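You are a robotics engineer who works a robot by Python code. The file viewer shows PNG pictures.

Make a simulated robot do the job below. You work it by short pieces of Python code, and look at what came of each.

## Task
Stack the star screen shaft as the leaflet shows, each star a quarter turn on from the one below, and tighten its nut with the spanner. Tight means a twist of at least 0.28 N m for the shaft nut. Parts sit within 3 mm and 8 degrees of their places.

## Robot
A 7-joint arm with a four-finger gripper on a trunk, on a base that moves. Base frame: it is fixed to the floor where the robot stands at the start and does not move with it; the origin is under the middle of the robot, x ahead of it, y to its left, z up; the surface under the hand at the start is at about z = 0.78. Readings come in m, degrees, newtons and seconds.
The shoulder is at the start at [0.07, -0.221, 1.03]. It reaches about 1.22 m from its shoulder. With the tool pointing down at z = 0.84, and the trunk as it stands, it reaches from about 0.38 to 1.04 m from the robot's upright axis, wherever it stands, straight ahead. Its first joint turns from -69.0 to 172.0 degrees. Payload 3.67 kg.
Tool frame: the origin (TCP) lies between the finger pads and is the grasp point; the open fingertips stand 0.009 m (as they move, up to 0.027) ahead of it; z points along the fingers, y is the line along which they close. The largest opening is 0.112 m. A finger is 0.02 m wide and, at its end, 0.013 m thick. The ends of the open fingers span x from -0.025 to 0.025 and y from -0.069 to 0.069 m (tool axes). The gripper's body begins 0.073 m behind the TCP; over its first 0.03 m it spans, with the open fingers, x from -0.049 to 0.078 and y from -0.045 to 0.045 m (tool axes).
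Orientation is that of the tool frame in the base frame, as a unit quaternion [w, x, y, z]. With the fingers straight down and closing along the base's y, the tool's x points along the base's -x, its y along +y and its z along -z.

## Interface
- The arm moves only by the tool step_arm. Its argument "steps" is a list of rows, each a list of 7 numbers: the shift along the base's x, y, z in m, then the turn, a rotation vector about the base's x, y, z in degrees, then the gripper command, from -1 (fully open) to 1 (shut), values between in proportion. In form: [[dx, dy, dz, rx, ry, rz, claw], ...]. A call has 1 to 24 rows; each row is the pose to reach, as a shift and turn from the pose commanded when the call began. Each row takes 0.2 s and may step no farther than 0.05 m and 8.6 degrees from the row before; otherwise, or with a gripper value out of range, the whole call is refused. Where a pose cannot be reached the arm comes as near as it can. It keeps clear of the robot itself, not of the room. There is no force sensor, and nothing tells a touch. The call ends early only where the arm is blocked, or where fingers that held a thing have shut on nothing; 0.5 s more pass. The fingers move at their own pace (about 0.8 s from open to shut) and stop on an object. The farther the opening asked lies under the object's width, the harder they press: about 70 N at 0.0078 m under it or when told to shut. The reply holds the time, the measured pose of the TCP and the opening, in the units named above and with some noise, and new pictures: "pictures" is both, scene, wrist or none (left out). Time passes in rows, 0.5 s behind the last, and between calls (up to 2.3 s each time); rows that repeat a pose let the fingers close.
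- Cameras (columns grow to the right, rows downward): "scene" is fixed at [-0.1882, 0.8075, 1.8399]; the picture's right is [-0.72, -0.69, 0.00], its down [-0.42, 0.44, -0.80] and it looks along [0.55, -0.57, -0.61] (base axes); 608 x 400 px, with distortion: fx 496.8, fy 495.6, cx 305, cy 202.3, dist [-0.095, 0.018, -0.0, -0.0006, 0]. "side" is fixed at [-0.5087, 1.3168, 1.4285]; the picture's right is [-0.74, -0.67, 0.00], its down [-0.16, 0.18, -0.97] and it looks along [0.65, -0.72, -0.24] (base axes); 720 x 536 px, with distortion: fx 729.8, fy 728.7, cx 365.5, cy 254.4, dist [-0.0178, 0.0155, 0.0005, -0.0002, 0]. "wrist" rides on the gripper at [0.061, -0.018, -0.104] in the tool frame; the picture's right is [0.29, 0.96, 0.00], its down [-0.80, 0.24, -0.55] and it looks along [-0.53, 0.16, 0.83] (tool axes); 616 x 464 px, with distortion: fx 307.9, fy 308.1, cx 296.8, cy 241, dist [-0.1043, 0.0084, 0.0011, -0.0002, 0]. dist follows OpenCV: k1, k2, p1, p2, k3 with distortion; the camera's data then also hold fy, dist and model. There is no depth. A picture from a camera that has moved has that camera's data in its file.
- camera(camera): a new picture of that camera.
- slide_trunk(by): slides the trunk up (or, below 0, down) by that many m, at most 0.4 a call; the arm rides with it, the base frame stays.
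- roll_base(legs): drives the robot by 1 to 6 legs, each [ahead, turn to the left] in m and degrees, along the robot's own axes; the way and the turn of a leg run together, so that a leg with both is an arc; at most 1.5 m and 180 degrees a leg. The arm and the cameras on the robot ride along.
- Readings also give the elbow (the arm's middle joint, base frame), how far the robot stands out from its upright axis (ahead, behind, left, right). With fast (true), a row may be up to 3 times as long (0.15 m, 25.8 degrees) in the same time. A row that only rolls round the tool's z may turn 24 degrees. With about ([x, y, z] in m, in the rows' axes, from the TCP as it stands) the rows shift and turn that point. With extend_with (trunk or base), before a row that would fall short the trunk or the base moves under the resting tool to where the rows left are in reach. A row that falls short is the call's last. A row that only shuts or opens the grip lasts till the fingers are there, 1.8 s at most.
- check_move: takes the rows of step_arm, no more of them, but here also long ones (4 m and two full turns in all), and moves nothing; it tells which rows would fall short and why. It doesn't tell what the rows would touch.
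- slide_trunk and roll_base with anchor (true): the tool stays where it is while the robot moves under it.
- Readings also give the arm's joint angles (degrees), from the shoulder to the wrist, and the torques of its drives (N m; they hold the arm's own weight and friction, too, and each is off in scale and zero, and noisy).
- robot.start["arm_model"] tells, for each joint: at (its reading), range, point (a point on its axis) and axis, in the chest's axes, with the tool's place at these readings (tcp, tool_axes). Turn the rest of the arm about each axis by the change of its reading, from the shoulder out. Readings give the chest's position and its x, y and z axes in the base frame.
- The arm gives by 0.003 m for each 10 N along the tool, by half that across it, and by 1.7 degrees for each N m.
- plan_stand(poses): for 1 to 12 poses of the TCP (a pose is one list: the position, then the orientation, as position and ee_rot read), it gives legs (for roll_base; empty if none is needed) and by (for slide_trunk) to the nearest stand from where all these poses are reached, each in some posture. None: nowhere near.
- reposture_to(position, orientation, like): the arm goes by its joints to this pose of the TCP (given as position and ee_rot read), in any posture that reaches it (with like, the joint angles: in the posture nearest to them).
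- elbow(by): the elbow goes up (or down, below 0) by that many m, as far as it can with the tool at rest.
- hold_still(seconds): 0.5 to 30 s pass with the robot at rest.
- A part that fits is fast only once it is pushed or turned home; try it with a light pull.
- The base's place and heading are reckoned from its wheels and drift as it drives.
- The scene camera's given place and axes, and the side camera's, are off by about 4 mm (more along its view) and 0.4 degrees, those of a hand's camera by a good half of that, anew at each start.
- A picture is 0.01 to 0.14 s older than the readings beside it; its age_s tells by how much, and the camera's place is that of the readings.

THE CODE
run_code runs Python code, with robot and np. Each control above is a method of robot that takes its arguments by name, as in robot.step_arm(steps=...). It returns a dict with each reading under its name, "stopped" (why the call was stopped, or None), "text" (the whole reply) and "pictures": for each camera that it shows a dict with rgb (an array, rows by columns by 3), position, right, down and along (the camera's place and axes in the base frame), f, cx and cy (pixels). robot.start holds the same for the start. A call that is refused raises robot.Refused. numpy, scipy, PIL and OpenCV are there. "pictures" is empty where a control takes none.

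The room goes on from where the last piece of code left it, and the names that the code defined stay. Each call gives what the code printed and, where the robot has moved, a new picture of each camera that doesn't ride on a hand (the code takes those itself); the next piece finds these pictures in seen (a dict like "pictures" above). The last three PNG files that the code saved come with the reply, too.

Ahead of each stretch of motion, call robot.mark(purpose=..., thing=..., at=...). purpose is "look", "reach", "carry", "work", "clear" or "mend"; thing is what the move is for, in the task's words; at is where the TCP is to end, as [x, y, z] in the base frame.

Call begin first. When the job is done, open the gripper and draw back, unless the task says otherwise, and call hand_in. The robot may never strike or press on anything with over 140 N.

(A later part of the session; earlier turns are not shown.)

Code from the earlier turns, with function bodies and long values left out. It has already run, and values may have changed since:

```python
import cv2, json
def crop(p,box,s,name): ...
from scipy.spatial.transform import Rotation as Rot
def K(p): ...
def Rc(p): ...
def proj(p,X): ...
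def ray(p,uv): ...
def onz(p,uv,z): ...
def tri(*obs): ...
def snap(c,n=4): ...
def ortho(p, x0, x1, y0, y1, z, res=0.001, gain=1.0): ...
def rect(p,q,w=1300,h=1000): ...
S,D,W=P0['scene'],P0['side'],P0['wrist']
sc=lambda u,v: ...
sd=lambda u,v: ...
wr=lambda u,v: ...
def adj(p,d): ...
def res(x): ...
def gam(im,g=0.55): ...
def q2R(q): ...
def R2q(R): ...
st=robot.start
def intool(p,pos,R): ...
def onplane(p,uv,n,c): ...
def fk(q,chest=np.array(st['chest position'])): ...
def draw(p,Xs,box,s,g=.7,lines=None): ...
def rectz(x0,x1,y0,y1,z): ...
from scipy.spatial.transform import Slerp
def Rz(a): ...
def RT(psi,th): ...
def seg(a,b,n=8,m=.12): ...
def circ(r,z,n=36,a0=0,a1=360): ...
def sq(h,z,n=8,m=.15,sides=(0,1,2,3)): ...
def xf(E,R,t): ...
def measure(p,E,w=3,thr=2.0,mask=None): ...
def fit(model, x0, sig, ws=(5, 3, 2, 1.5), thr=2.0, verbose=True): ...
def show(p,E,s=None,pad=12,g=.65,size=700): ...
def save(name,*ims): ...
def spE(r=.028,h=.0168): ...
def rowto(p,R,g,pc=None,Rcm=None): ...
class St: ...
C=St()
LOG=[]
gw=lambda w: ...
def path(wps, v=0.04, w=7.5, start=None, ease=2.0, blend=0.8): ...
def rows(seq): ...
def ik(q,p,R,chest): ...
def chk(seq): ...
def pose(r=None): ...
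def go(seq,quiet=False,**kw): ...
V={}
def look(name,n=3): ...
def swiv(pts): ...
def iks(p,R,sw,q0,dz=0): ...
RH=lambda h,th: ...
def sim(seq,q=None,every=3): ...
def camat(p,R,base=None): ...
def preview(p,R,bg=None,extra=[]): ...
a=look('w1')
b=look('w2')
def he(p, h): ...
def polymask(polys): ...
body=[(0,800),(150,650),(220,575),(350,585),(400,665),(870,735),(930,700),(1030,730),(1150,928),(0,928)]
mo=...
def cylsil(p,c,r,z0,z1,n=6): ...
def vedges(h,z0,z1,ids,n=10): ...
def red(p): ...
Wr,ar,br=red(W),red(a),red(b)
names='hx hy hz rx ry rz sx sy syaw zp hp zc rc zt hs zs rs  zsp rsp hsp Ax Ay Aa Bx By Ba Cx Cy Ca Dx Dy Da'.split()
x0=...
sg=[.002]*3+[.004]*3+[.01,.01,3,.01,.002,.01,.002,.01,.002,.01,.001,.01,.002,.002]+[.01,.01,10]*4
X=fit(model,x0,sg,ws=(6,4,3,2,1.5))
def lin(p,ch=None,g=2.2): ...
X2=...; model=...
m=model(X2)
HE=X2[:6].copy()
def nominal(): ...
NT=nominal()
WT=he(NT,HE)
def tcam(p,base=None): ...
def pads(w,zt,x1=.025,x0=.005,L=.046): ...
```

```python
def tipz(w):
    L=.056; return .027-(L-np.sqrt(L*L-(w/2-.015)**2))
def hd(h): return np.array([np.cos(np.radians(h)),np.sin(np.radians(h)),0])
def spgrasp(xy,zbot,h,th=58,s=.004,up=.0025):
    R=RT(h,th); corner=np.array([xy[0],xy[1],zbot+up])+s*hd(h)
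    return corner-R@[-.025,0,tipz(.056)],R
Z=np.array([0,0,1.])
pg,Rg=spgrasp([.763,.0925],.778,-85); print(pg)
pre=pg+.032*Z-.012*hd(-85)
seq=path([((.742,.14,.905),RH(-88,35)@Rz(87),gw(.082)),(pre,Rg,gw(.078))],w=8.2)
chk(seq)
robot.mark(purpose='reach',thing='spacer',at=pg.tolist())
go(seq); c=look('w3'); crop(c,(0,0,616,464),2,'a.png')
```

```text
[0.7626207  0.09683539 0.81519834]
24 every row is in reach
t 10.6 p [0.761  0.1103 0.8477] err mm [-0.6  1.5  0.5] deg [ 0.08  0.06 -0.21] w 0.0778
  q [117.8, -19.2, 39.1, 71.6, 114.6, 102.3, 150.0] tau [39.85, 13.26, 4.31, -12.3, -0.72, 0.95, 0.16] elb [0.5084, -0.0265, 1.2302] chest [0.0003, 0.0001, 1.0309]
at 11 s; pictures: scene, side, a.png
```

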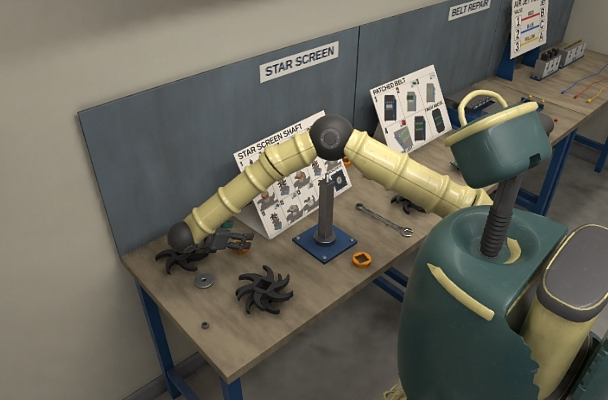

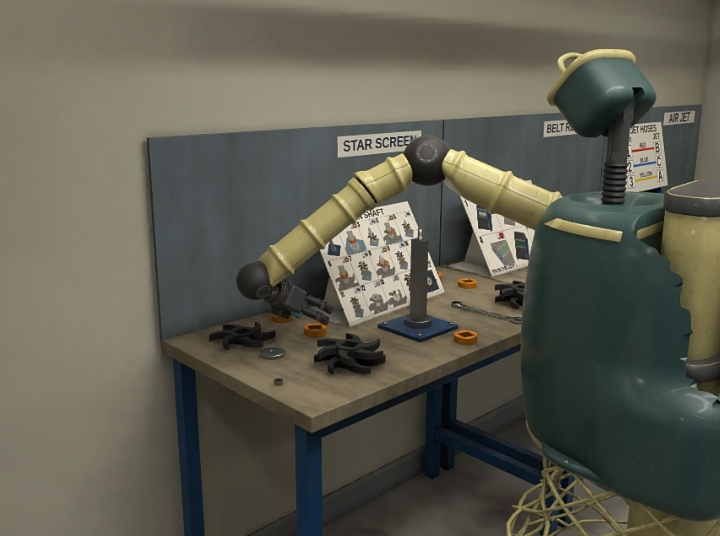

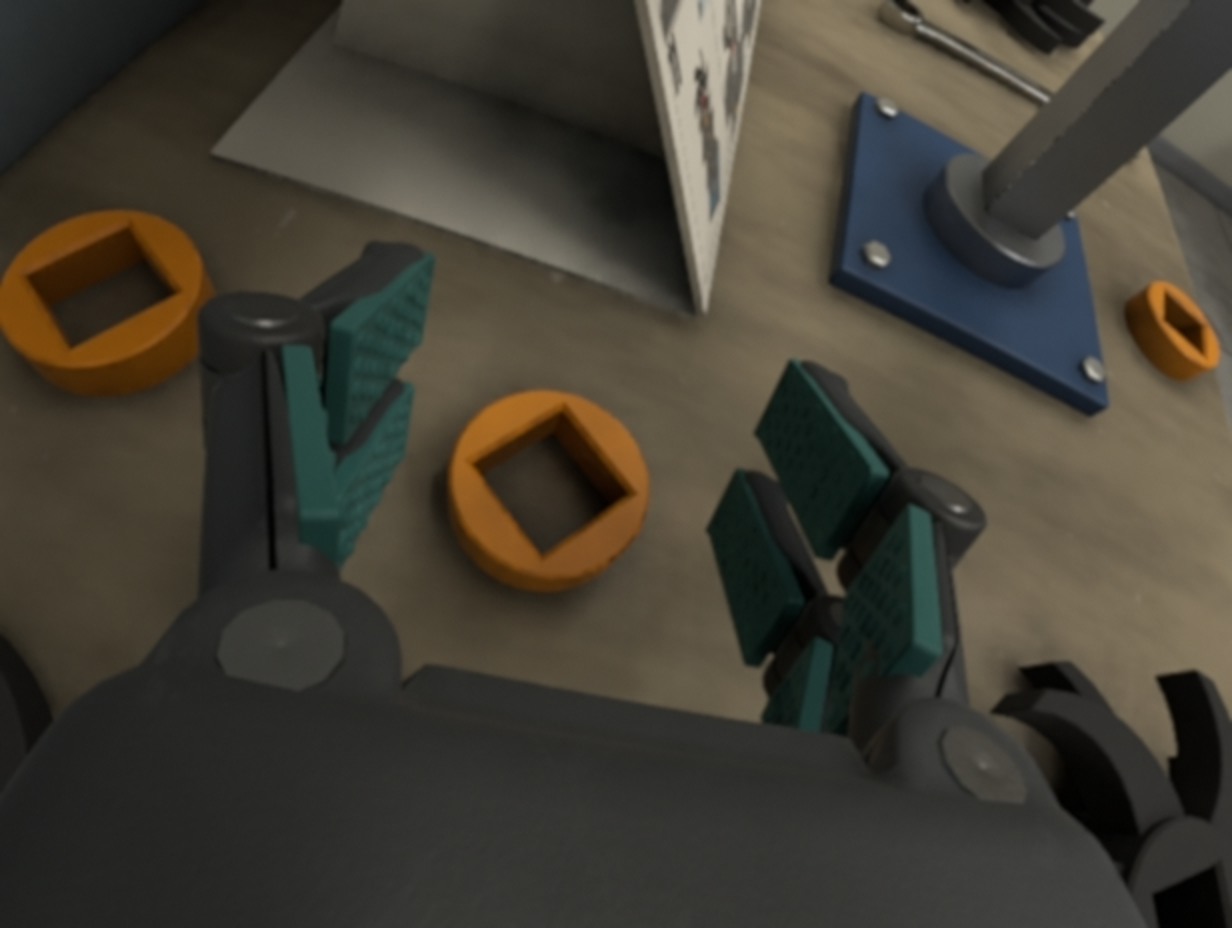

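```python
def fitn(model,prm,**kw):
    ks=list(prm); sz=[np.size(prm[k][0]) for k in ks]; ix=np.r_[0,np.cumsum(sz)]
    x0=np.concatenate([np.atleast_1d(prm[k][0]) for k in ks]).astype(float); sg=np.concatenate([np.broadcast_to(prm[k][1],(n,)) for k,n in zip(ks,sz)])
    un=lambda x:{k:(x[ix[i]] if sz[i]==1 else x[ix[i]:ix[i+1]]) for i,k in enumerate(ks)}
    quiet=kw.pop('quiet',False)
    x=fit(lambda x:model(un(x)),x0,sg,verbose=False,**kw); o=un(x)
    st_=[]
    for p,E in model(o):
        m,n,ok=measure(p,E,1.5,kw.get('thr',2.)); r=np.sum((proj(p,E[:,:3])-m)*n,1)[ok]; st_.append('%d/%d:%.2f'%(ok.sum(),len(ok),np.median(abs(r)) if ok.any() else 9))
    if not quiet: print(' '.join('%s=%s'%(k,np.round(v,5)) for k,v in o.items()))
    print('  pts',st_)
    return o
def fmask(w):
    # gripper silhouette from the finger model
    m=polymask([body]).astype(np.uint8); zt=tipz(w)
    for sy in (-1,1):
        for sx in (-1,1):
            for B in ([[sx*x,sy*(w/2+y),z] for x in (.005,.025) for y,z in ((0,zt),(.013,zt),(0,zt-.046),(.016,zt-.046))],
                      [[sx*x,sy*(w/2+.009+.009*np.cos(t)),zt-.05+.009*np.sin(t)] for x in (.003,.028) for t in np.arange(0,6.28,.6)],
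                      [[sx*x,sy*y,z] for x in (.005,.025) for y,z in ((w/2,zt-.05),(w/2+.016,zt-.055),(.015,-.076),(.032,-.08))]):
                uv=np.clip(proj(WT,np.array(B)),-300,900); cv2.fillConvexPoly(m,cv2.convexHull(uv.astype(np.int32)),1)
    return cv2.dilate(m,np.ones((7,7)))>0
c['mask']=fmask(c['w'])
def near(p,c_,r,z,n=12,half=60):
    d=p['position'][:2]-c_[:2];a0=np.degrees(np.arctan2(d[1],d[0]));return xf(circ(r,z,n,a0-half,a0+half),np.eye(3),[c_[0],c_[1],0])
def padE(w,zt,x0):
    E=[]
    for sy in(-1,1):
        y=sy*w/2
        E+=[seg([.005,y,zt],[.025,y,zt],6,.2),seg([-.005,y,zt],[-.025,y,zt],6,.2)]
    E+=[seg([.015-x0,w/2,zt],[.015-x0,w/2,zt-.03],8),seg([-.015-x0,w/2,zt],[-.015-x0,w/2,zt-.04],8),seg([-.015-x0,-w/2,zt],[-.015-x0,-w/2,zt-.02],6)]
    return np.vstack(E)
PS=[W,a,b,c]
for g in (1.0,2.2):
    Ls=[lin(p,g=g) for p in PS];Rs=[lin(p,[1,0,0],g) for p in PS];Bs=[lin(p,[-2,0,2],g) for p in PS]
    def model(o):
        cam=lambda p,i:he(p,o['h']+o['e%d'%i]);out=[]
        T=lambda E:xf(E,Rz(o['syaw']),[*o['s'],0])
        sp=lambda ids:np.vstack([xf(spE(o['rsp'],o['hsp']),Rz(o[i][2]),[*o[i][:2],o['zsp']]) for i in ids])
        out.append((cam(Ls[0],0),T(np.vstack([circ(o['rc'],o['zc'],16,20,230),sq(o['hs'],o['zt']),circ(o['rs'],o['zs'],12)]))))
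        out.append((cam(Ls[1],1),T(np.vstack([circ(o['rc'],o['zc'],16,-10,190),sq(o['hs'],o['zt'],sides=(0,1,2)),sq(o['hs'],o['zc'],sides=(1,)),vedges(o['hs'],.82,1.0,(1,2),16),circ(o['rs'],o['zs'],12)]))))
        out+=[(cam(Rs[0],0),sp('ABD')),(cam(Rs[1],1),sp('ABCD')),(cam(Rs[2],2),sp('ABC')),(cam(Rs[3],3),np.vstack([sp('ABC')]+[near(c,o[k],o['rsp'],o['z0']) for k in 'AB']))]
        out+=[(cam(Bs[0],0),T(sq(o['hp'],o['zp'],12))),(cam(Bs[1],1),T(np.vstack([sq(o['hp'],o['zp'],12,sides=(0,2)),sq(o['hp'],o['z0'],12,sides=(1,))]))),(cam(Bs[3],3),T(np.vstack([sq(o['hp'],o['zp'],12,sides=(2,)),sq(o['hp'],o['z0'],12,sides=(0,1))])))]
        out.append((cam(Ls[3],3),T(np.vstack([vedges(o['hs'],.84,.95,(0,2),12),sq(o['hp'],o['zp'],12,sides=(1,)),near(c,o['s'],o['rc'],o['zc'])-[*o['s'],0,0,0,0]]))))
        for i,zt in ((0,o['t0']),(2,o['t2']),(3,o['t3'])):
            q=tcam(Bs[i],he(NT,o['h']+o['en']));q.pop('mask');out.append((q,padE(PS[i]['w']+o['dw'],zt,o['fw'])))
        return out
    NT=nominal(); e6=[.001]*3+[.002]*3
    prm=dict(h=(np.zeros(6),[.0022]*3+[.004]*3),en=(np.zeros(6),np.array(e6)/2),s=([.595,-.112],.01),syaw=(-4,3),z0=(.778,.005),zp=(.789,.005),hp=(.075,.002),zc=(.81,.01),rc=(.035,.002),zt=(1.017,.01),hs=(.0155,.002),zs=(1.046,.01),rs=(.005,.001),zsp=(.797,.01),rsp=(.0287,.002),hsp=(.0167,.002),
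        A=([.907,.079,57],[.01,.01,10]),B=([.7635,.093,53],[.01,.01,10]),C=([.451,-.121,-19],[.01,.01,10]),D=([.723,-.524,-21],[.01,.01,10]),t0=(.0088,.0004),t2=(.019,.003),t3=(.0215,.003),dw=(0,.0005),fw=(.01,.0005))
    for i in range(4): prm['e%d'%i]=(np.zeros(6),e6)
    G=fitn(model,prm,ws=(7,5,3,2,1.5),thr=1.)
m=model(G);print(he(NT,G['h']+G['en'])['position'])
save('a.png',show(m[5][0],np.vstack([m[5][1],m[8][1],m[9][1]]),size=1500)[:900]);save('b.png',show(m[5][0],m[5][1][68:136]),show(*m[-1]))
```

```text
h=[ 0.00144  0.00008 -0.00163 -0.00344 -0.00151  0.00313] en=[-0.0004   0.00013  0.00001  0.00098  0.00029  0.00015] s=[ 0.59482 -0.11258] syaw=-4.01364 z0=0.78181 zp=0.79104 hp=0.0747 zc=0.80855 rc=0.0356 zt=1.01717 hs=0.01553 zs=1.04678 rs=0.00489 zsp=0.79739 rsp=0.02902 hsp=0.01626 A=[ 0.90915  0.07961 57.25095] B=[ 0.76475  0.09392 52.99877] C=[  0.451    -0.12038 -18.74782] D=[  0.72255  -0.5246  -21.54116] t0=0.00883 t2=0.01908 t3=0.02174 dw=0.00139 fw=0.00978 e0=[-0.00084 -0.00045 -0.00071 -0.00186  0.00143 -0.00027] e1=[ 0.00075 -0.00058  0.00039 -0.00151 -0.00056 -0.00016] e2=[ 0.00099 -0.00005  0.00067  0.00032 -0.0006   0.00016] e3=[ 0.00101  0.0006  -0.00072 -0.00172 -0.0018   0.00045]
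  pts ['60/60:0.10', '92/92:0.14', '204/204:0.10', '265/272:0.14', '176/204:0.20', '210/228:0.28', '41/48:0.07', '36/36:0.08', '36/36:0.13', '39/48:0.08', '46/46:0.19', '46/46:0.19', '46/46:0.43']
h=[ 0.00157  0.00003 -0.00208 -0.00447 -0.00205  0.00177] en=[-0.00039  0.00006 -0.00013  0.00056 -0.00024 -0.00016] s=[ 0.59479 -0.11265] syaw=-3.858 z0=0.78117 zp=0.79186 hp=0.07495 zc=0.80875 rc=0.03498 zt=1.01759 hs=0.01556 zs=1.04688 rs=0.00475 zsp=0.79794 rsp=0.02861 hsp=0.01692 A=[ 0.90841  0.07959 57.12441] B=[ 0.76424  0.0939  52.97281] C=[  0.4508   -0.1207  -18.98555] D=[  0.72281  -0.52549 -21.61508] t0=0.00888 t2=0.01912 t3=0.02228 dw=0.00112 fw=0.00991 e0=[-0.00061  0.00046 -0.00088  0.00032  0.00177 -0.00024] e1=[ 0.00079 -0.00089  0.00039 -0.0019  -0.00036 -0.00006] e2=[ 0.00057 -0.0002   0.00108 -0.00009 -0.       0.00063] e3=[ 0.00113  0.00041 -0.00049 -0.00167 -0.00094  0.00075]
  pts ['60/60:0.16', '92/92:0.26', '204/204:0.09', '265/272:0.13', '176/204:0.18', '207/228:0.34', '41/48:0.14', '36/36:0.10', '35/36:0.12', '39/48:0.12', '43/46:0.28', '44/46:0.16', '45/46:0.27']
[ 0.06158161 -0.01691157 -0.10575799]
at 11 s; pictures: a.png, b.png
```

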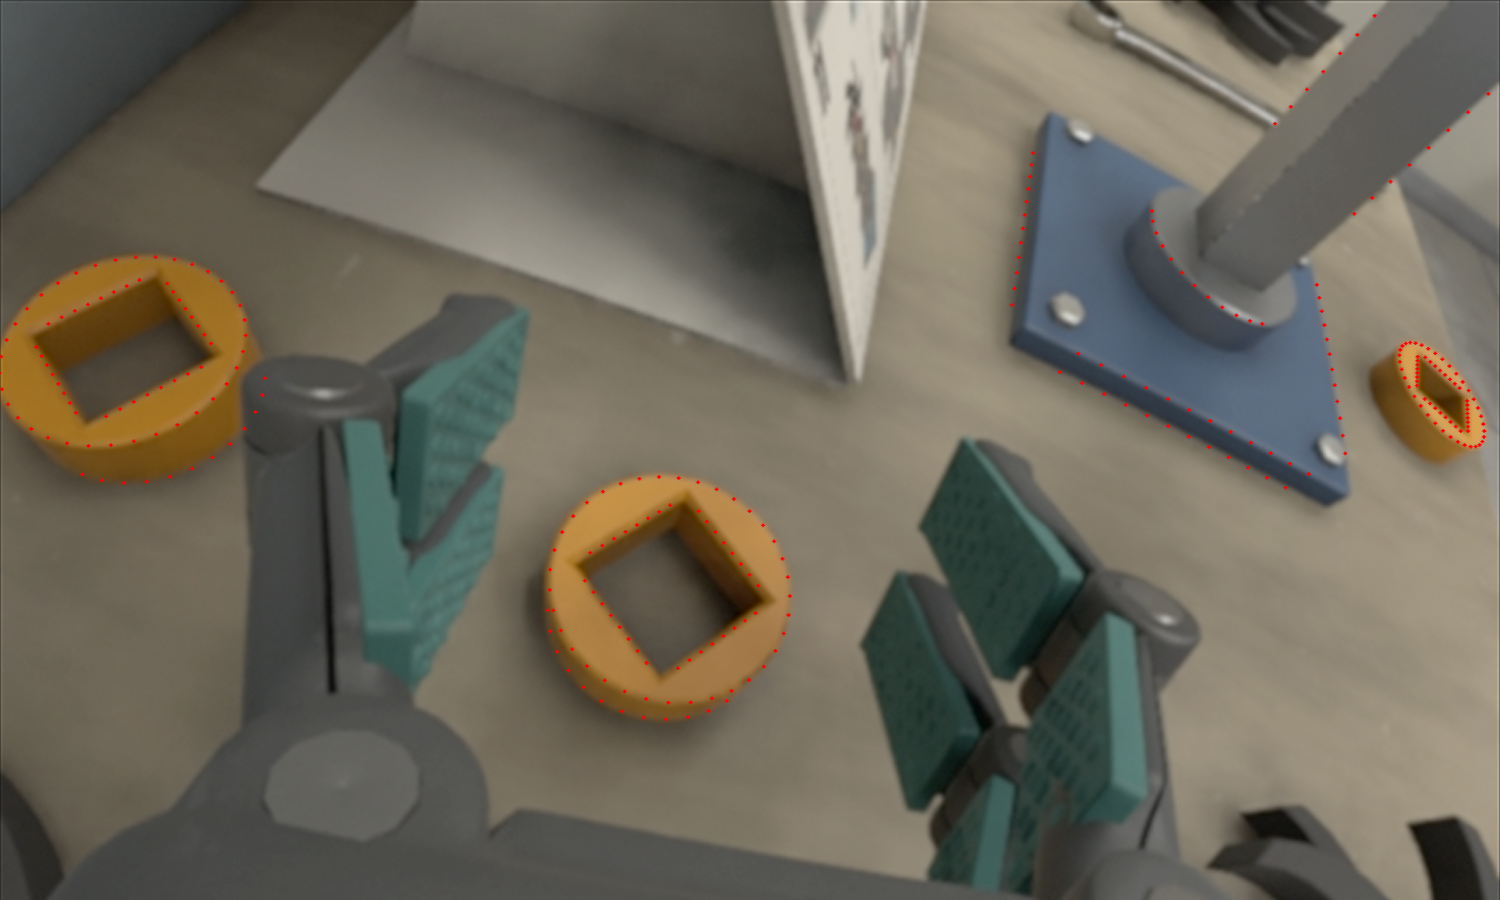

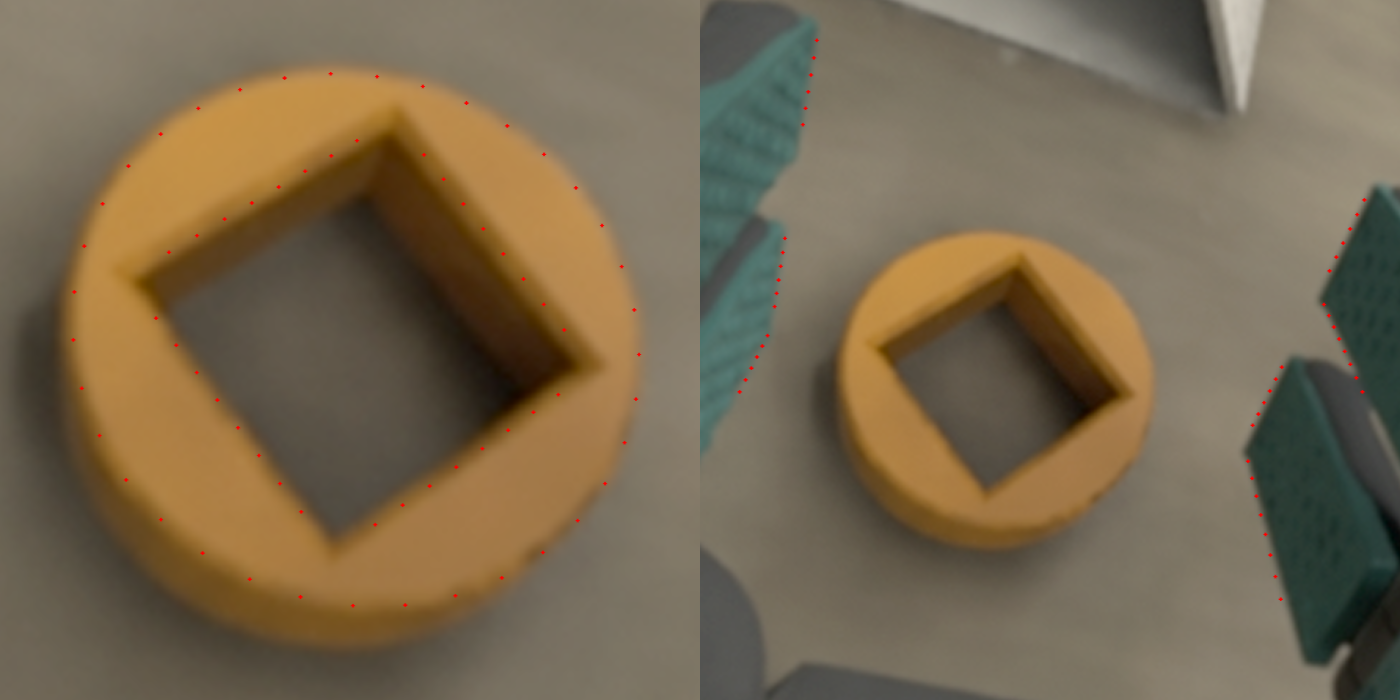

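```python
HE=G['h'].copy(); WT=he(NT,G['h']+G['en']); Z0=.781
def toolfrom(cam):
    R=Rc(cam).T@Rc(WT); return cam['position']-R@WT['position'],R
pe,Re=toolfrom(he(c,G['h']+G['e3'])); print(pe-C.p,Rot.from_matrix(Re@C.R.T).as_rotvec(degrees=True))
pg,Rg=spgrasp([.7645,.0939],Z0,-85,s=.003,up=.002); pg=pg-(pe-C.p); print(pg)
robot.mark(purpose='reach',thing='spacer',at=pg.tolist())
seq=path([(pg+.012*Z,Rg,gw(.074),.02),(pg,Rg,gw(.072),.012)])
seq+=[(pg,Rg,gw(.050))]
go(seq); d=look('g1'); crop(d,(0,0,616,464),2,'a.png')
```

```text
[0.00066425 0.00094453 0.00192244] [ 0.28312311 -0.05181624 -0.21323186]
[0.7633693  0.09828706 0.8157759 ]
t 12.4 p [0.7636 0.0982 0.8171] err mm [ 0.2 -0.1  1.3] deg [ 0.    0.13 -0.25] w 0.0577
  q [115.8, -18.9, 37.7, 72.1, 113.8, 100.6, 151.3] tau [40.95, 14.55, 5.61, -12.59, -0.46, 1.22, 0.23] elb [0.5184, -0.0337, 1.214] chest [0.0006, -0.0, 1.0308]
at 12 s; pictures: scene, side, a.png
```

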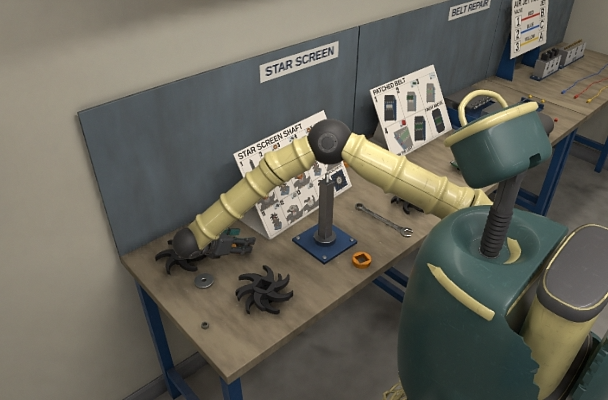

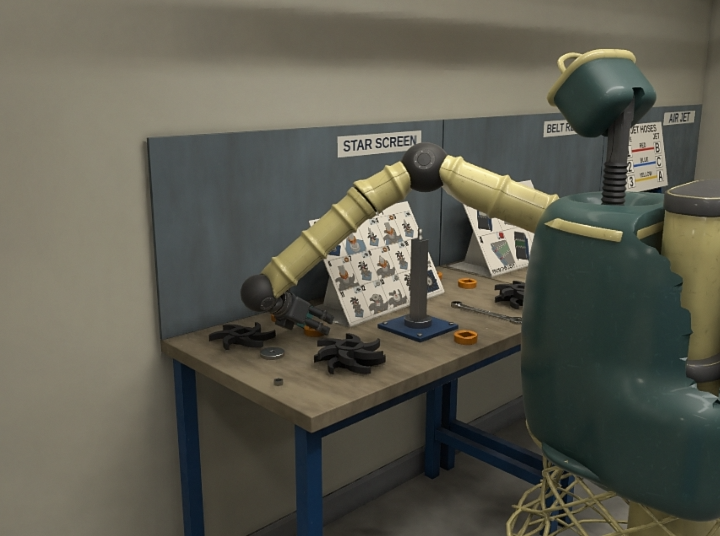

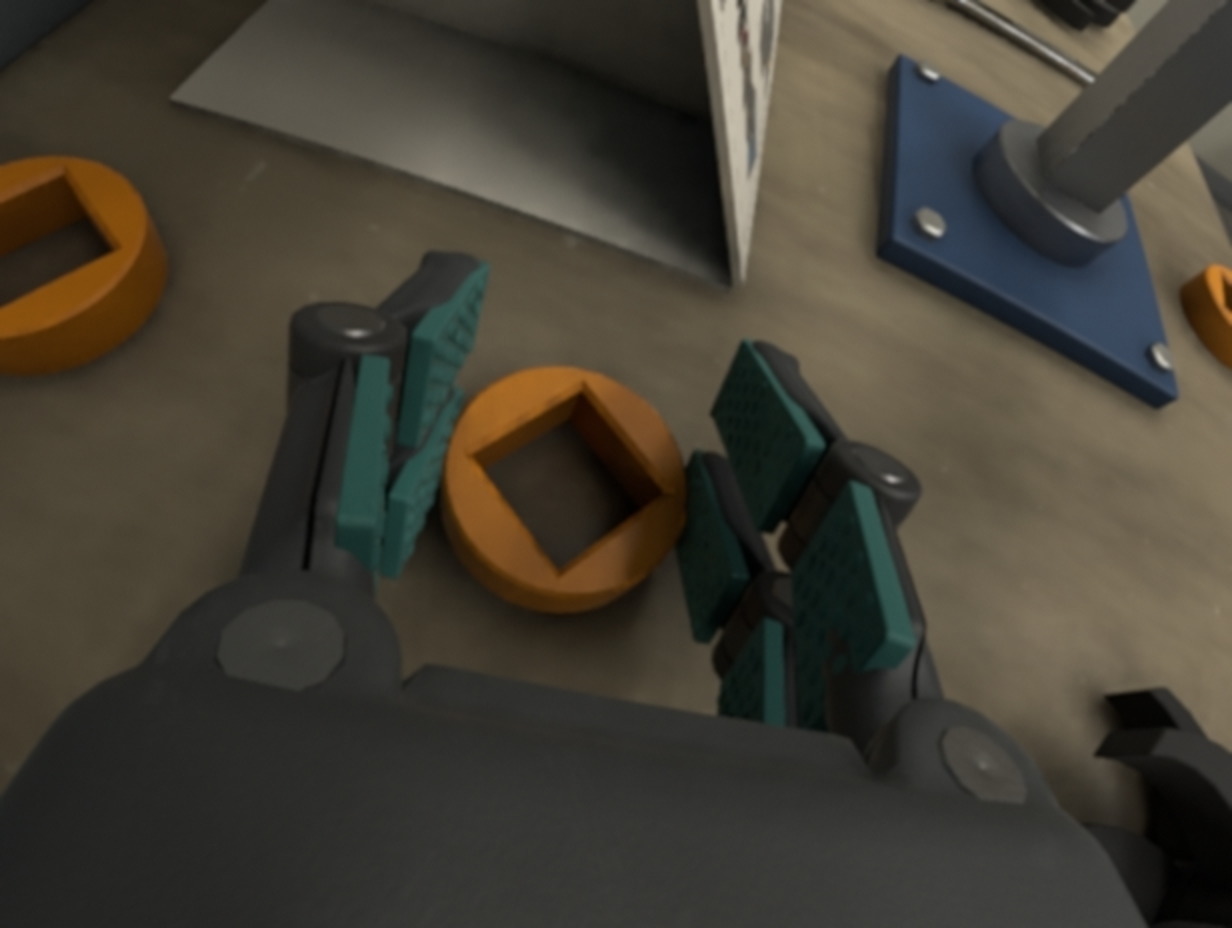

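```python
GM=1.5
SH=np.array([.5948,-.1126]); SYAW=-3.95; ZT=1.0174; ZS=1.0468; ZC=.8086; HSP=.0175
def sidesfacing(cam,R,t,h):
    q=R.T@(cam['position']-t); return [i for i,n in enumerate([(1,0),(0,1),(-1,0),(0,-1)]) if q[:2]@np.array(n)>h]
def spmodel(cam,R,t,r=.0288,h=.0166,H=HSP,bottom=True):
    q=R.T@(cam['position']-t);a0=np.degrees(np.arctan2(q[1],q[0]))
    E=[circ(r,-.0003,48),sq(h,-.0012,10)]
    if bottom:
        E+=[circ(r,-H,12,a0-50,a0+50)]
    return xf(np.vstack(E),R,t)
def rv(v): return Rot.from_rotvec(v,degrees=True).as_matrix()
def fit_sp_hand(p,R0_,t0_,tilt=2.,ws=(8,5,3,2,1.5)):
    q=tcam(lin(p,[1,0,0],GM)); q['mask']=p.get('mask',fmask(p['w']))
    mod=lambda o:[(q,spmodel(q,R0_@rv(o['r']),o['t'],h=o['h'],H=o['H']))]
    o=fitn(mod,dict(t=(t0_,.003),r=([0,0,0],[tilt,tilt,5]),h=(.0166,.0003),H=(HSP,.001)),ws=ws,thr=1.)
    return R0_@rv(o['r']),o['t'],show(*mod(o)[0])
pe,Re=toolfrom(he(d,HE))
Ro,to,im=fit_sp_hand(d,Re.T@Rz(53),Re.T@(np.array([.7645,.0939,.7978])-pe)); print(Re.T@(np.array([.7645,.0939,.7978])-pe)); save('a.png',im)
def place(Ro,to,yaw,z,xy=None):
    R=Rz(yaw)@Ro.T; return np.r_[SH if xy is None else xy,z]-R@to,R
pp,Rp=place(Ro,to,SYAW+90,ZT+.005+HSP); print(pp,Rp[:,2])
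seq=path([(C.p+[0,.003,.05],None,None,.025),((.70,.04,1.03),Slerp([0,1],Rot.from_matrix([C.R,Rp]))(.5).as_matrix(),None),(pp+[.035,.05,.055],Rp,None),(pp+.042*Z,Rp,None,.03),(pp,Rp,None,.015)])
chk(seq);sim(seq)
```

```text
t=[-0.01436 -0.       0.01446] r=[ 1.18312  0.12706 -0.19874] h=0.01663 H=0.01904
  pts ['78/100:0.21']
[-0.01337434  0.00104063  0.01422137]
[ 0.59161911 -0.10891226  1.05968736] [ 0.52951554 -0.66972932 -0.52064952]
17 every row is in reach
2 [0.759 0.097 0.873] [121. -18.  40.  75. 114. 102. 149.] elb [ 0.5  -0.04  1.26] sw 26 d_shaft 0.190
5 [0.72  0.06  0.977] [134. -11.  45.  90. 111.  98. 145.] elb [ 0.45 -0.1   1.36] sw 24 d_shaft 0.230
8 [0.671 0.001 1.063] [146.  -1.  48. 106. 105.  94. 140.] elb [ 0.38 -0.18  1.45] sw 25 d_shaft 0.276
11 [ 0.615 -0.076  1.11 ] [155.  10.  49. 122.  98.  90. 135.] elb [ 0.31 -0.28  1.49] sw 27 d_shaft 0.276
14 [ 0.592 -0.109  1.077] [155.  12.  47. 128.  96.  88. 140.] elb [ 0.31 -0.3   1.49] sw 28 d_shaft 0.244
16 [ 0.592 -0.109  1.06 ] [154.  11.  47. 128.  95.  88. 142.] elb [ 0.32 -0.3   1.48] sw 27 d_shaft 0.234
at 12 s; pictures: scene, side, a.png
```

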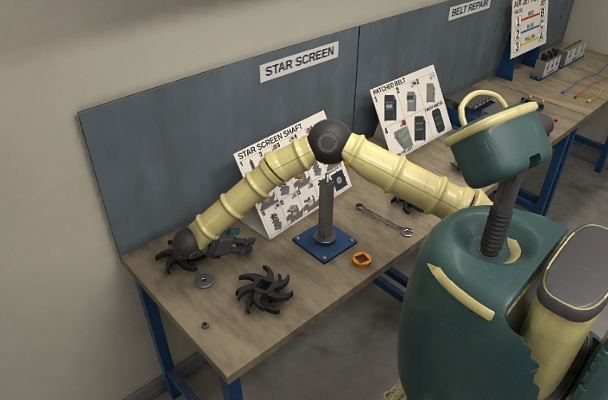

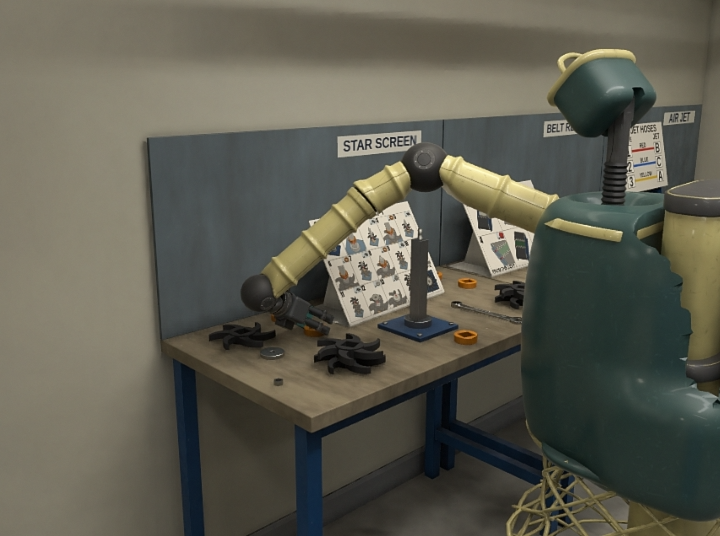

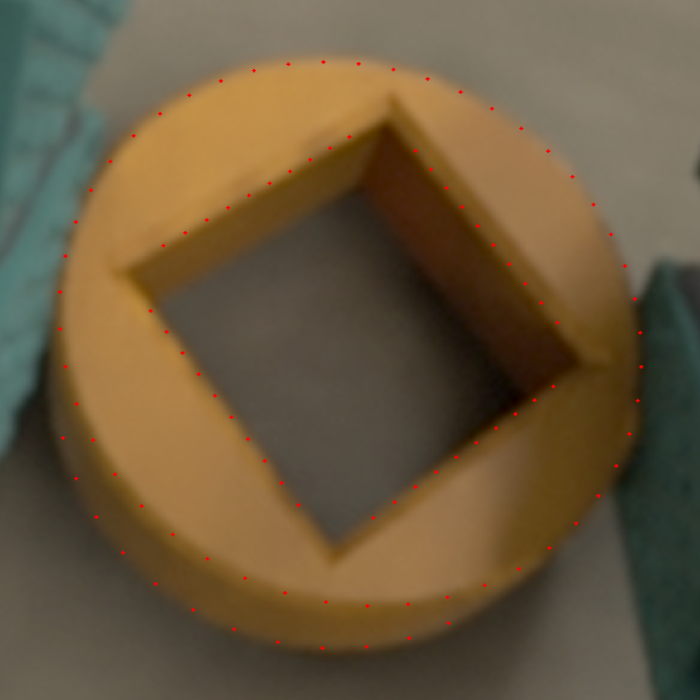

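```python
HSP=.018
Ro,to,im=fit_sp_hand(d,Re.T@Rz(53),to,tilt=.2)
pp,Rp=place(Ro,to,SYAW+90,ZT+.005+HSP)
seq=path([(C.p+[0,.003,.05],None,None,.025),((.70,.04,1.03),Slerp([0,1],Rot.from_matrix([C.R,Rp]))(.5).as_matrix(),None),(pp+[.035,.05,.055],Rp,None),(pp+.042*Z,Rp,None,.03),(pp,Rp,None,.015)])
robot.mark(purpose='carry',thing='spacer',at=place(Ro,to,SYAW+90,ZC+HSP)[0].tolist())
go(seq); e=look('a1'); crop(e,(0,0,616,464),2,'a.png')
def shtop(h=.0157): return np.vstack([sq(h,ZT,10),circ(.0048,ZS,16)])
Ro1,to1,im=fit_sp_hand(e,Ro,to,tilt=.5)
save('b.png',im,show(he(e,HE),xf(shtop(),Rz(SYAW),[*SH,0]),pad=30))
```

```text
t=[-0.01493  0.00014  0.01528] r=[0.0796  0.01512 0.01678] h=0.01671 H=0.02022
  pts ['80/100:0.21']
t 16.4 p [ 0.5905 -0.1065  1.0625] err mm [-1.4  2.   1.3] deg [ 0.12 -0.    0.04] w 0.0577
  q [153.1, 12.2, 47.7, 127.8, 95.9, 89.0, 140.6] tau [23.06, 3.89, 7.08, -13.15, -0.99, 0.91, 0.0] elb [0.323, -0.3031, 1.4787] chest [0.0004, -0.0003, 1.0305]
t=[-0.01343 -0.00025  0.01259] r=[ 0.19099  0.06582 -0.43009] h=0.0164 H=0.01678
  pts ['69/100:0.14']
at 16 s; pictures: scene, side, a.png, b.png
```

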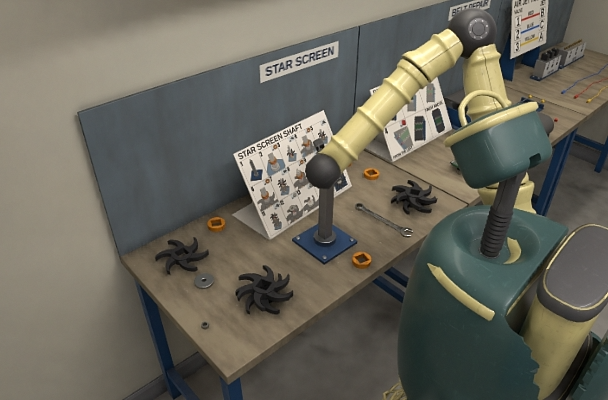

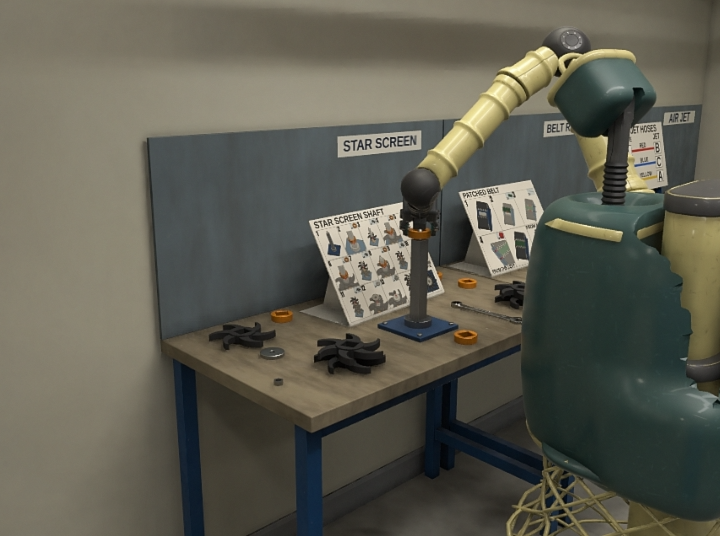

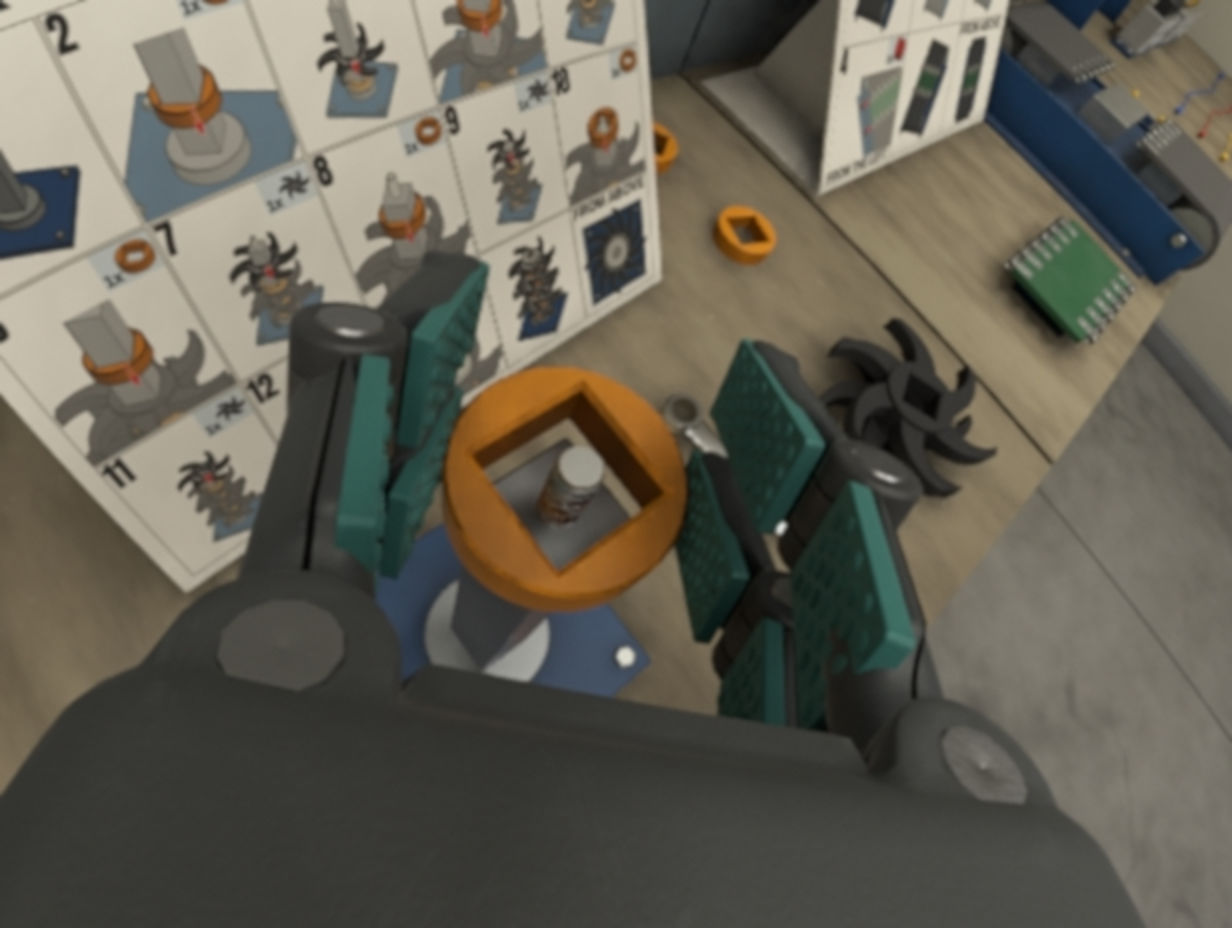

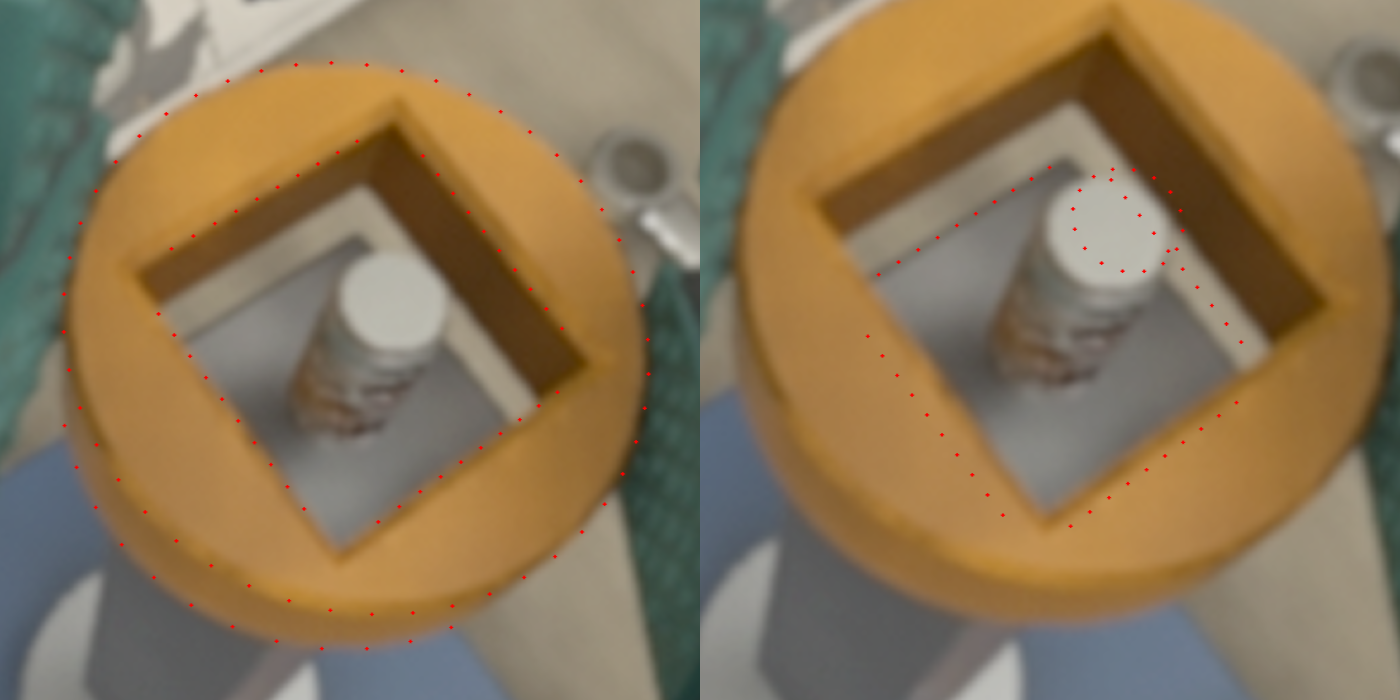

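```python
def spsil(cam,R,t,r=.029,h=.0164,H=HSP,ch=.0015):
    q=R.T@(cam['position']-t);a0=np.degrees(np.arctan2(q[1],q[0]));b_=np.degrees(np.arccos(min(1,r/np.hypot(*q[:2]))))
    nr=sidesfacing(cam,R,t,h);fr=[i for i in range(4) if i not in nr]
    E=[circ(r,-.0003,36,a0+b_+5,a0+355-b_),circ(r,-H+.0003,16,a0-b_+10,a0+b_-10)]
    E+=[sq(h,-ch if i in nr else -H+ch,10,.22,sides=(i,)) for i in range(4)]
    return xf(np.vstack(E),R,t), xf(np.vstack([circ(r,-.0003,12,a0-b_+15,a0+b_-15),sq(h,-ch,10,sides=fr)]),R,t)
def fit_sp_hand(p,R0_,t0_,tilt=1.,ws=(6,4,3,2,1.5),g=2.0,free=False):
    q=tcam(lin(p,[1,0,-1.3],g)); q['mask']=fmask(p['w']); q2=tcam(lin(p,[1,0,0],g)); q2['mask']=q['mask']
    def mod(o):
        A,B=spsil(q,R0_@rv(o['r']),o['t'],h=o['h'],H=o['H'],ch=o['ch']); return [(q,A),(q2,B)]
    k=1 if free else .01
    o=fitn(mod,dict(t=(t0_,.003),r=([0,0,0],[tilt,tilt,5]),h=(.0164,.0003*k),H=(HSP,.002*k),ch=(.0015,.0005*k)),ws=ws,thr=1.)
    return R0_@rv(o['r']),o['t'],show(q,np.vstack([m[1] for m in mod(o)]))
for p in (d,e):
    for g in (1.,2.2): Ro1,to1,im=fit_sp_hand(p,Ro,to,free=True,g=g)
def orange(p,dil=5):
    f=p['f32']; m=((f[...,0]-f[...,2])>.5*f[...,0])&(f[...,0]>30)
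    return cv2.dilate(m.astype(np.uint8),np.ones((dil,dil)))>0
def fit_shaft(p,mask,low=True,ws=(6,4,3,2,1.5),stud=True):
    cam0=he(p,HE); q=lin(p,None,2.0); q['mask']=mask; qb=lin(p,[-2,0,2],2.0); qb['mask']=mask
    T=lambda E:xf(E,Rz(SYAW),[*SH,0])
    m2=mask.copy().astype(np.uint8); cv2.fillConvexPoly(m2,cv2.convexHull(proj(cam0,T(np.vstack([circ(.0075,ZT),circ(.0075,ZS)]))[:,:3]).astype(np.int32)),1); q2=dict(q);q2['mask']=m2>0
    m3=mask.copy().astype(np.uint8); cv2.fillConvexPoly(m3,cv2.convexHull(proj(cam0,T(np.vstack([sq(.018,ZT,2,0),sq(.018,ZC,2,0),circ(.007,ZS)]))[:,:3]).astype(np.int32)),1); q3=dict(q);q3['mask']=qb['mask']=m3>0
    def mod(o):
        out=[(he(q,HE+o['e']),T(circ(o['rs'],ZS,24))),(he(q2,HE+o['e']),T(sq(o['hs'],ZT,14,.08)))]
        if low: out+=[(he(q3,HE+o['e']),T(circ(.035,ZC,36))),(he(qb,HE+o['e']),T(sq(.075,.7912,16)))]
        return out
    o=fitn(mod,dict(e=(np.zeros(6),[.0013]*3+[.002]*3),rs=(.0048,.0002),hs=(.0157,.0002)),ws=ws,thr=1.)
    cam=he(p,HE+o['e']); m=mod(o)
    return cam,show(cam,np.vstack([E[measure(pp_,E,1.5,1.)[2]] for pp_,E in m]),pad=20)
cam,im2=fit_shaft(e,fmask(e['w'])|orange(e,3))
pe,Re=toolfrom(cam); print('tool-cmd',(pe-C.p)*1e3,Rot.from_matrix(Re@C.R.T).as_rotvec(degrees=True))
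print('spacer bottom',(pe+Re@(to1+Ro1@[0,0,-HSP])-[*SH,ZT])*1e3,Rot.from_matrix(Re@Ro1@Rz(SYAW+90).T).as_rotvec(degrees=True))
save('a.png',im,im2)
```

```text
t=[-0.01385  0.00001  0.01441] r=[ 1.36005 -1.41502 -0.3564 ] h=0.01668 H=0.01833 ch=0.00213
  pts ['74/92:0.16', '29/32:0.16']
t=[-0.01447  0.00017  0.01527] r=[ 1.22947 -1.0558  -0.11344] h=0.01702 H=0.01914 ch=0.00217
  pts ['62/92:0.19', '28/32:0.13']
t=[-0.0142  -0.00007  0.01356] r=[-0.18731 -0.06738 -0.11243] h=0.01649 H=0.01581 ch=0.001
  pts ['72/92:0.10', '26/32:0.07']
t=[-0.01376 -0.0002   0.01306] r=[ 0.06782 -0.52411 -0.31904] h=0.01651 H=0.01572 ch=0.00083
  pts ['73/92:0.10', '26/32:0.12']
e=[ 0.00143 -0.00075  0.00172  0.00236  0.00168 -0.00088] rs=0.00495 hs=0.01621
  pts ['22/24:0.18', '15/56:0.11', '5/36:0.10', '4/64:0.30']
tool-cmd [1.40665509 0.0865478  0.38638588] [-0.02322442 -0.08606775 -0.01304169]
spacer bottom [0.95997345 1.44941168 7.56186948] [ 0.50455972 -0.05464102 -0.33169318]
at 16 s; pictures: a.png
```

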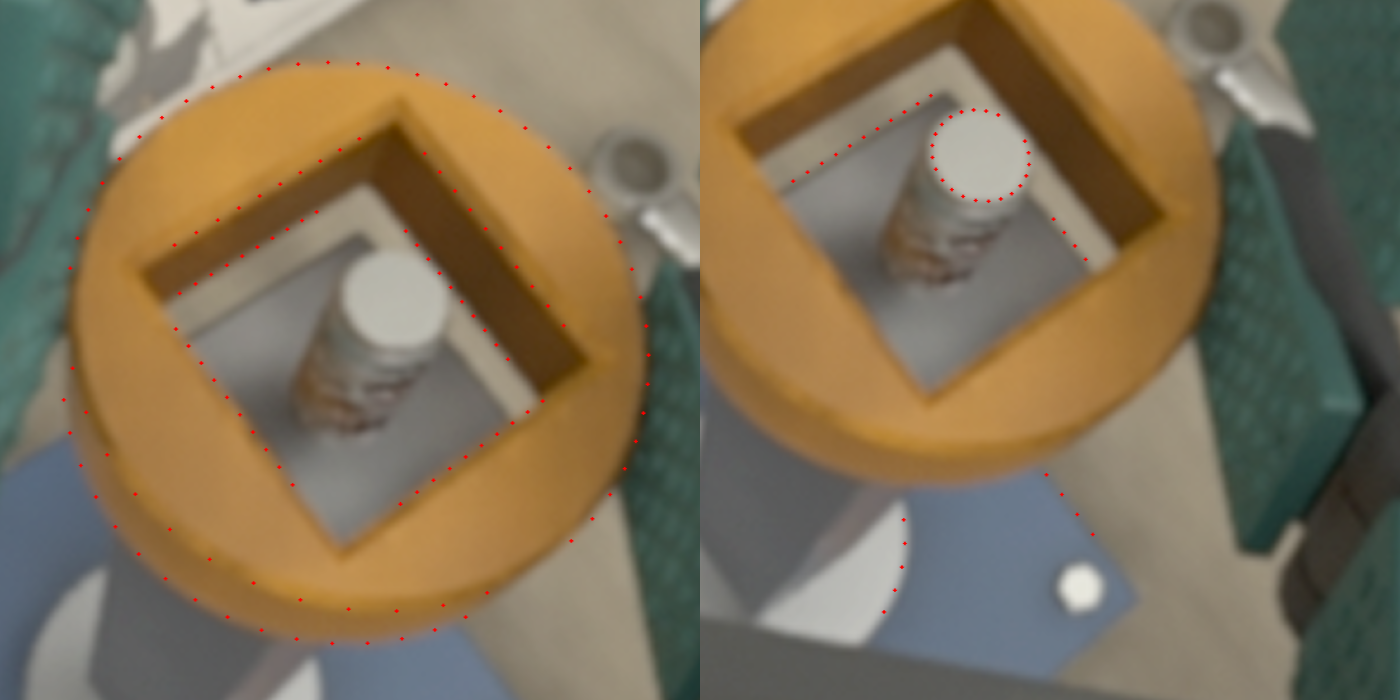

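```python
HSP=.016
def spsil(cam,R,t,r=.029,h=.0165,H=HSP,ch=.001):
    q=R.T@(cam['position']-t);a0=np.degrees(np.arctan2(q[1],q[0]));b_=np.degrees(np.arccos(min(1,r/np.hypot(*q[:2]))))
    nr=sidesfacing(cam,R,t,h);fr=[i for i in range(4) if i not in nr]
    E=[circ(r,-.0003,36,a0+b_+5,a0+355-b_),circ(r,-H+.0003,16,a0-b_+10,a0+b_-10)]
    E+=[sq(h,-ch if i in nr else -H+ch,10,.22,sides=(i,)) for i in range(4)]
    return xf(np.vstack(E),R,t), xf(np.vstack([circ(r,-.0003,12,a0-b_+15,a0+b_-15),sq(h,-ch,10)]),R,t)
def fit_sp_hand(p,R0_,t0_,tilt=1.,ws=(6,4,3,2,1.5),g=1.6):
    q=tcam(lin(p,[1,0,-1.3],g)); q['mask']=fmask(p['w']); q2=tcam(lin(p,[1,0,0],g)); q2['mask']=q['mask']
    def mod(o):
        A,B=spsil(q,R0_@rv(o['r']),o['t']); return [(q,A),(q2,B)]
    o=fitn(mod,dict(t=(t0_,.003),r=([0,0,0],[tilt,tilt,5])),ws=ws,thr=1.)
    return R0_@rv(o['r']),o['t'],show(q,np.vstack([m[1] for m in mod(o)]))
Ro,to,im=fit_sp_hand(e,Ro,to1,tilt=.5)
def correct(pe,Re,Ro,to,yaw,z,xy=None):
    # command that brings the held part's frame to the wanted pose
    pt,Rt=place(Ro,to,yaw,z,xy); return C.p+(pt-pe), Rt@Re.T@C.R
p1,R1=correct(pe,Re,Ro,to,SYAW+90,ZT+HSP); print((p1-C.p)*1e3)
go(path([(p1+.004*Z,R1,None,.005),(p1-.007*Z,R1,None,.005)]))
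f=look('a1b'); Ro2,to2,im=fit_sp_hand(f,Ro,to,tilt=3); crop(f,(150,130,430,340),4,'a.png')
```

```text
t=[-0.01396 -0.00016  0.01338] r=[ 0.96349  0.1837  -0.60442]
  pts ['72/92:0.19', '41/52:0.12']
[-1.33867771 -1.20968902 -9.26102523]
t 17.7 p [ 0.5894 -0.1093  1.0451] err mm [-1.2  0.4  0.2] deg [-0.05  0.17 -0.09] w 0.0577
  q [152.2, 11.6, 47.0, 129.1, 94.3, 88.1, 143.1] tau [22.81, 3.3, 5.86, -11.91, -0.71, 0.94, 0.16] elb [0.3294, -0.2987, 1.4724] chest [0.0005, -0.0002, 1.0305]
t=[-0.01391 -0.0002   0.01328] r=[-1.09483 -0.50058  0.54454]
  pts ['62/92:0.13', '41/52:0.14']
at 18 s; pictures: scene, side, a.png
```

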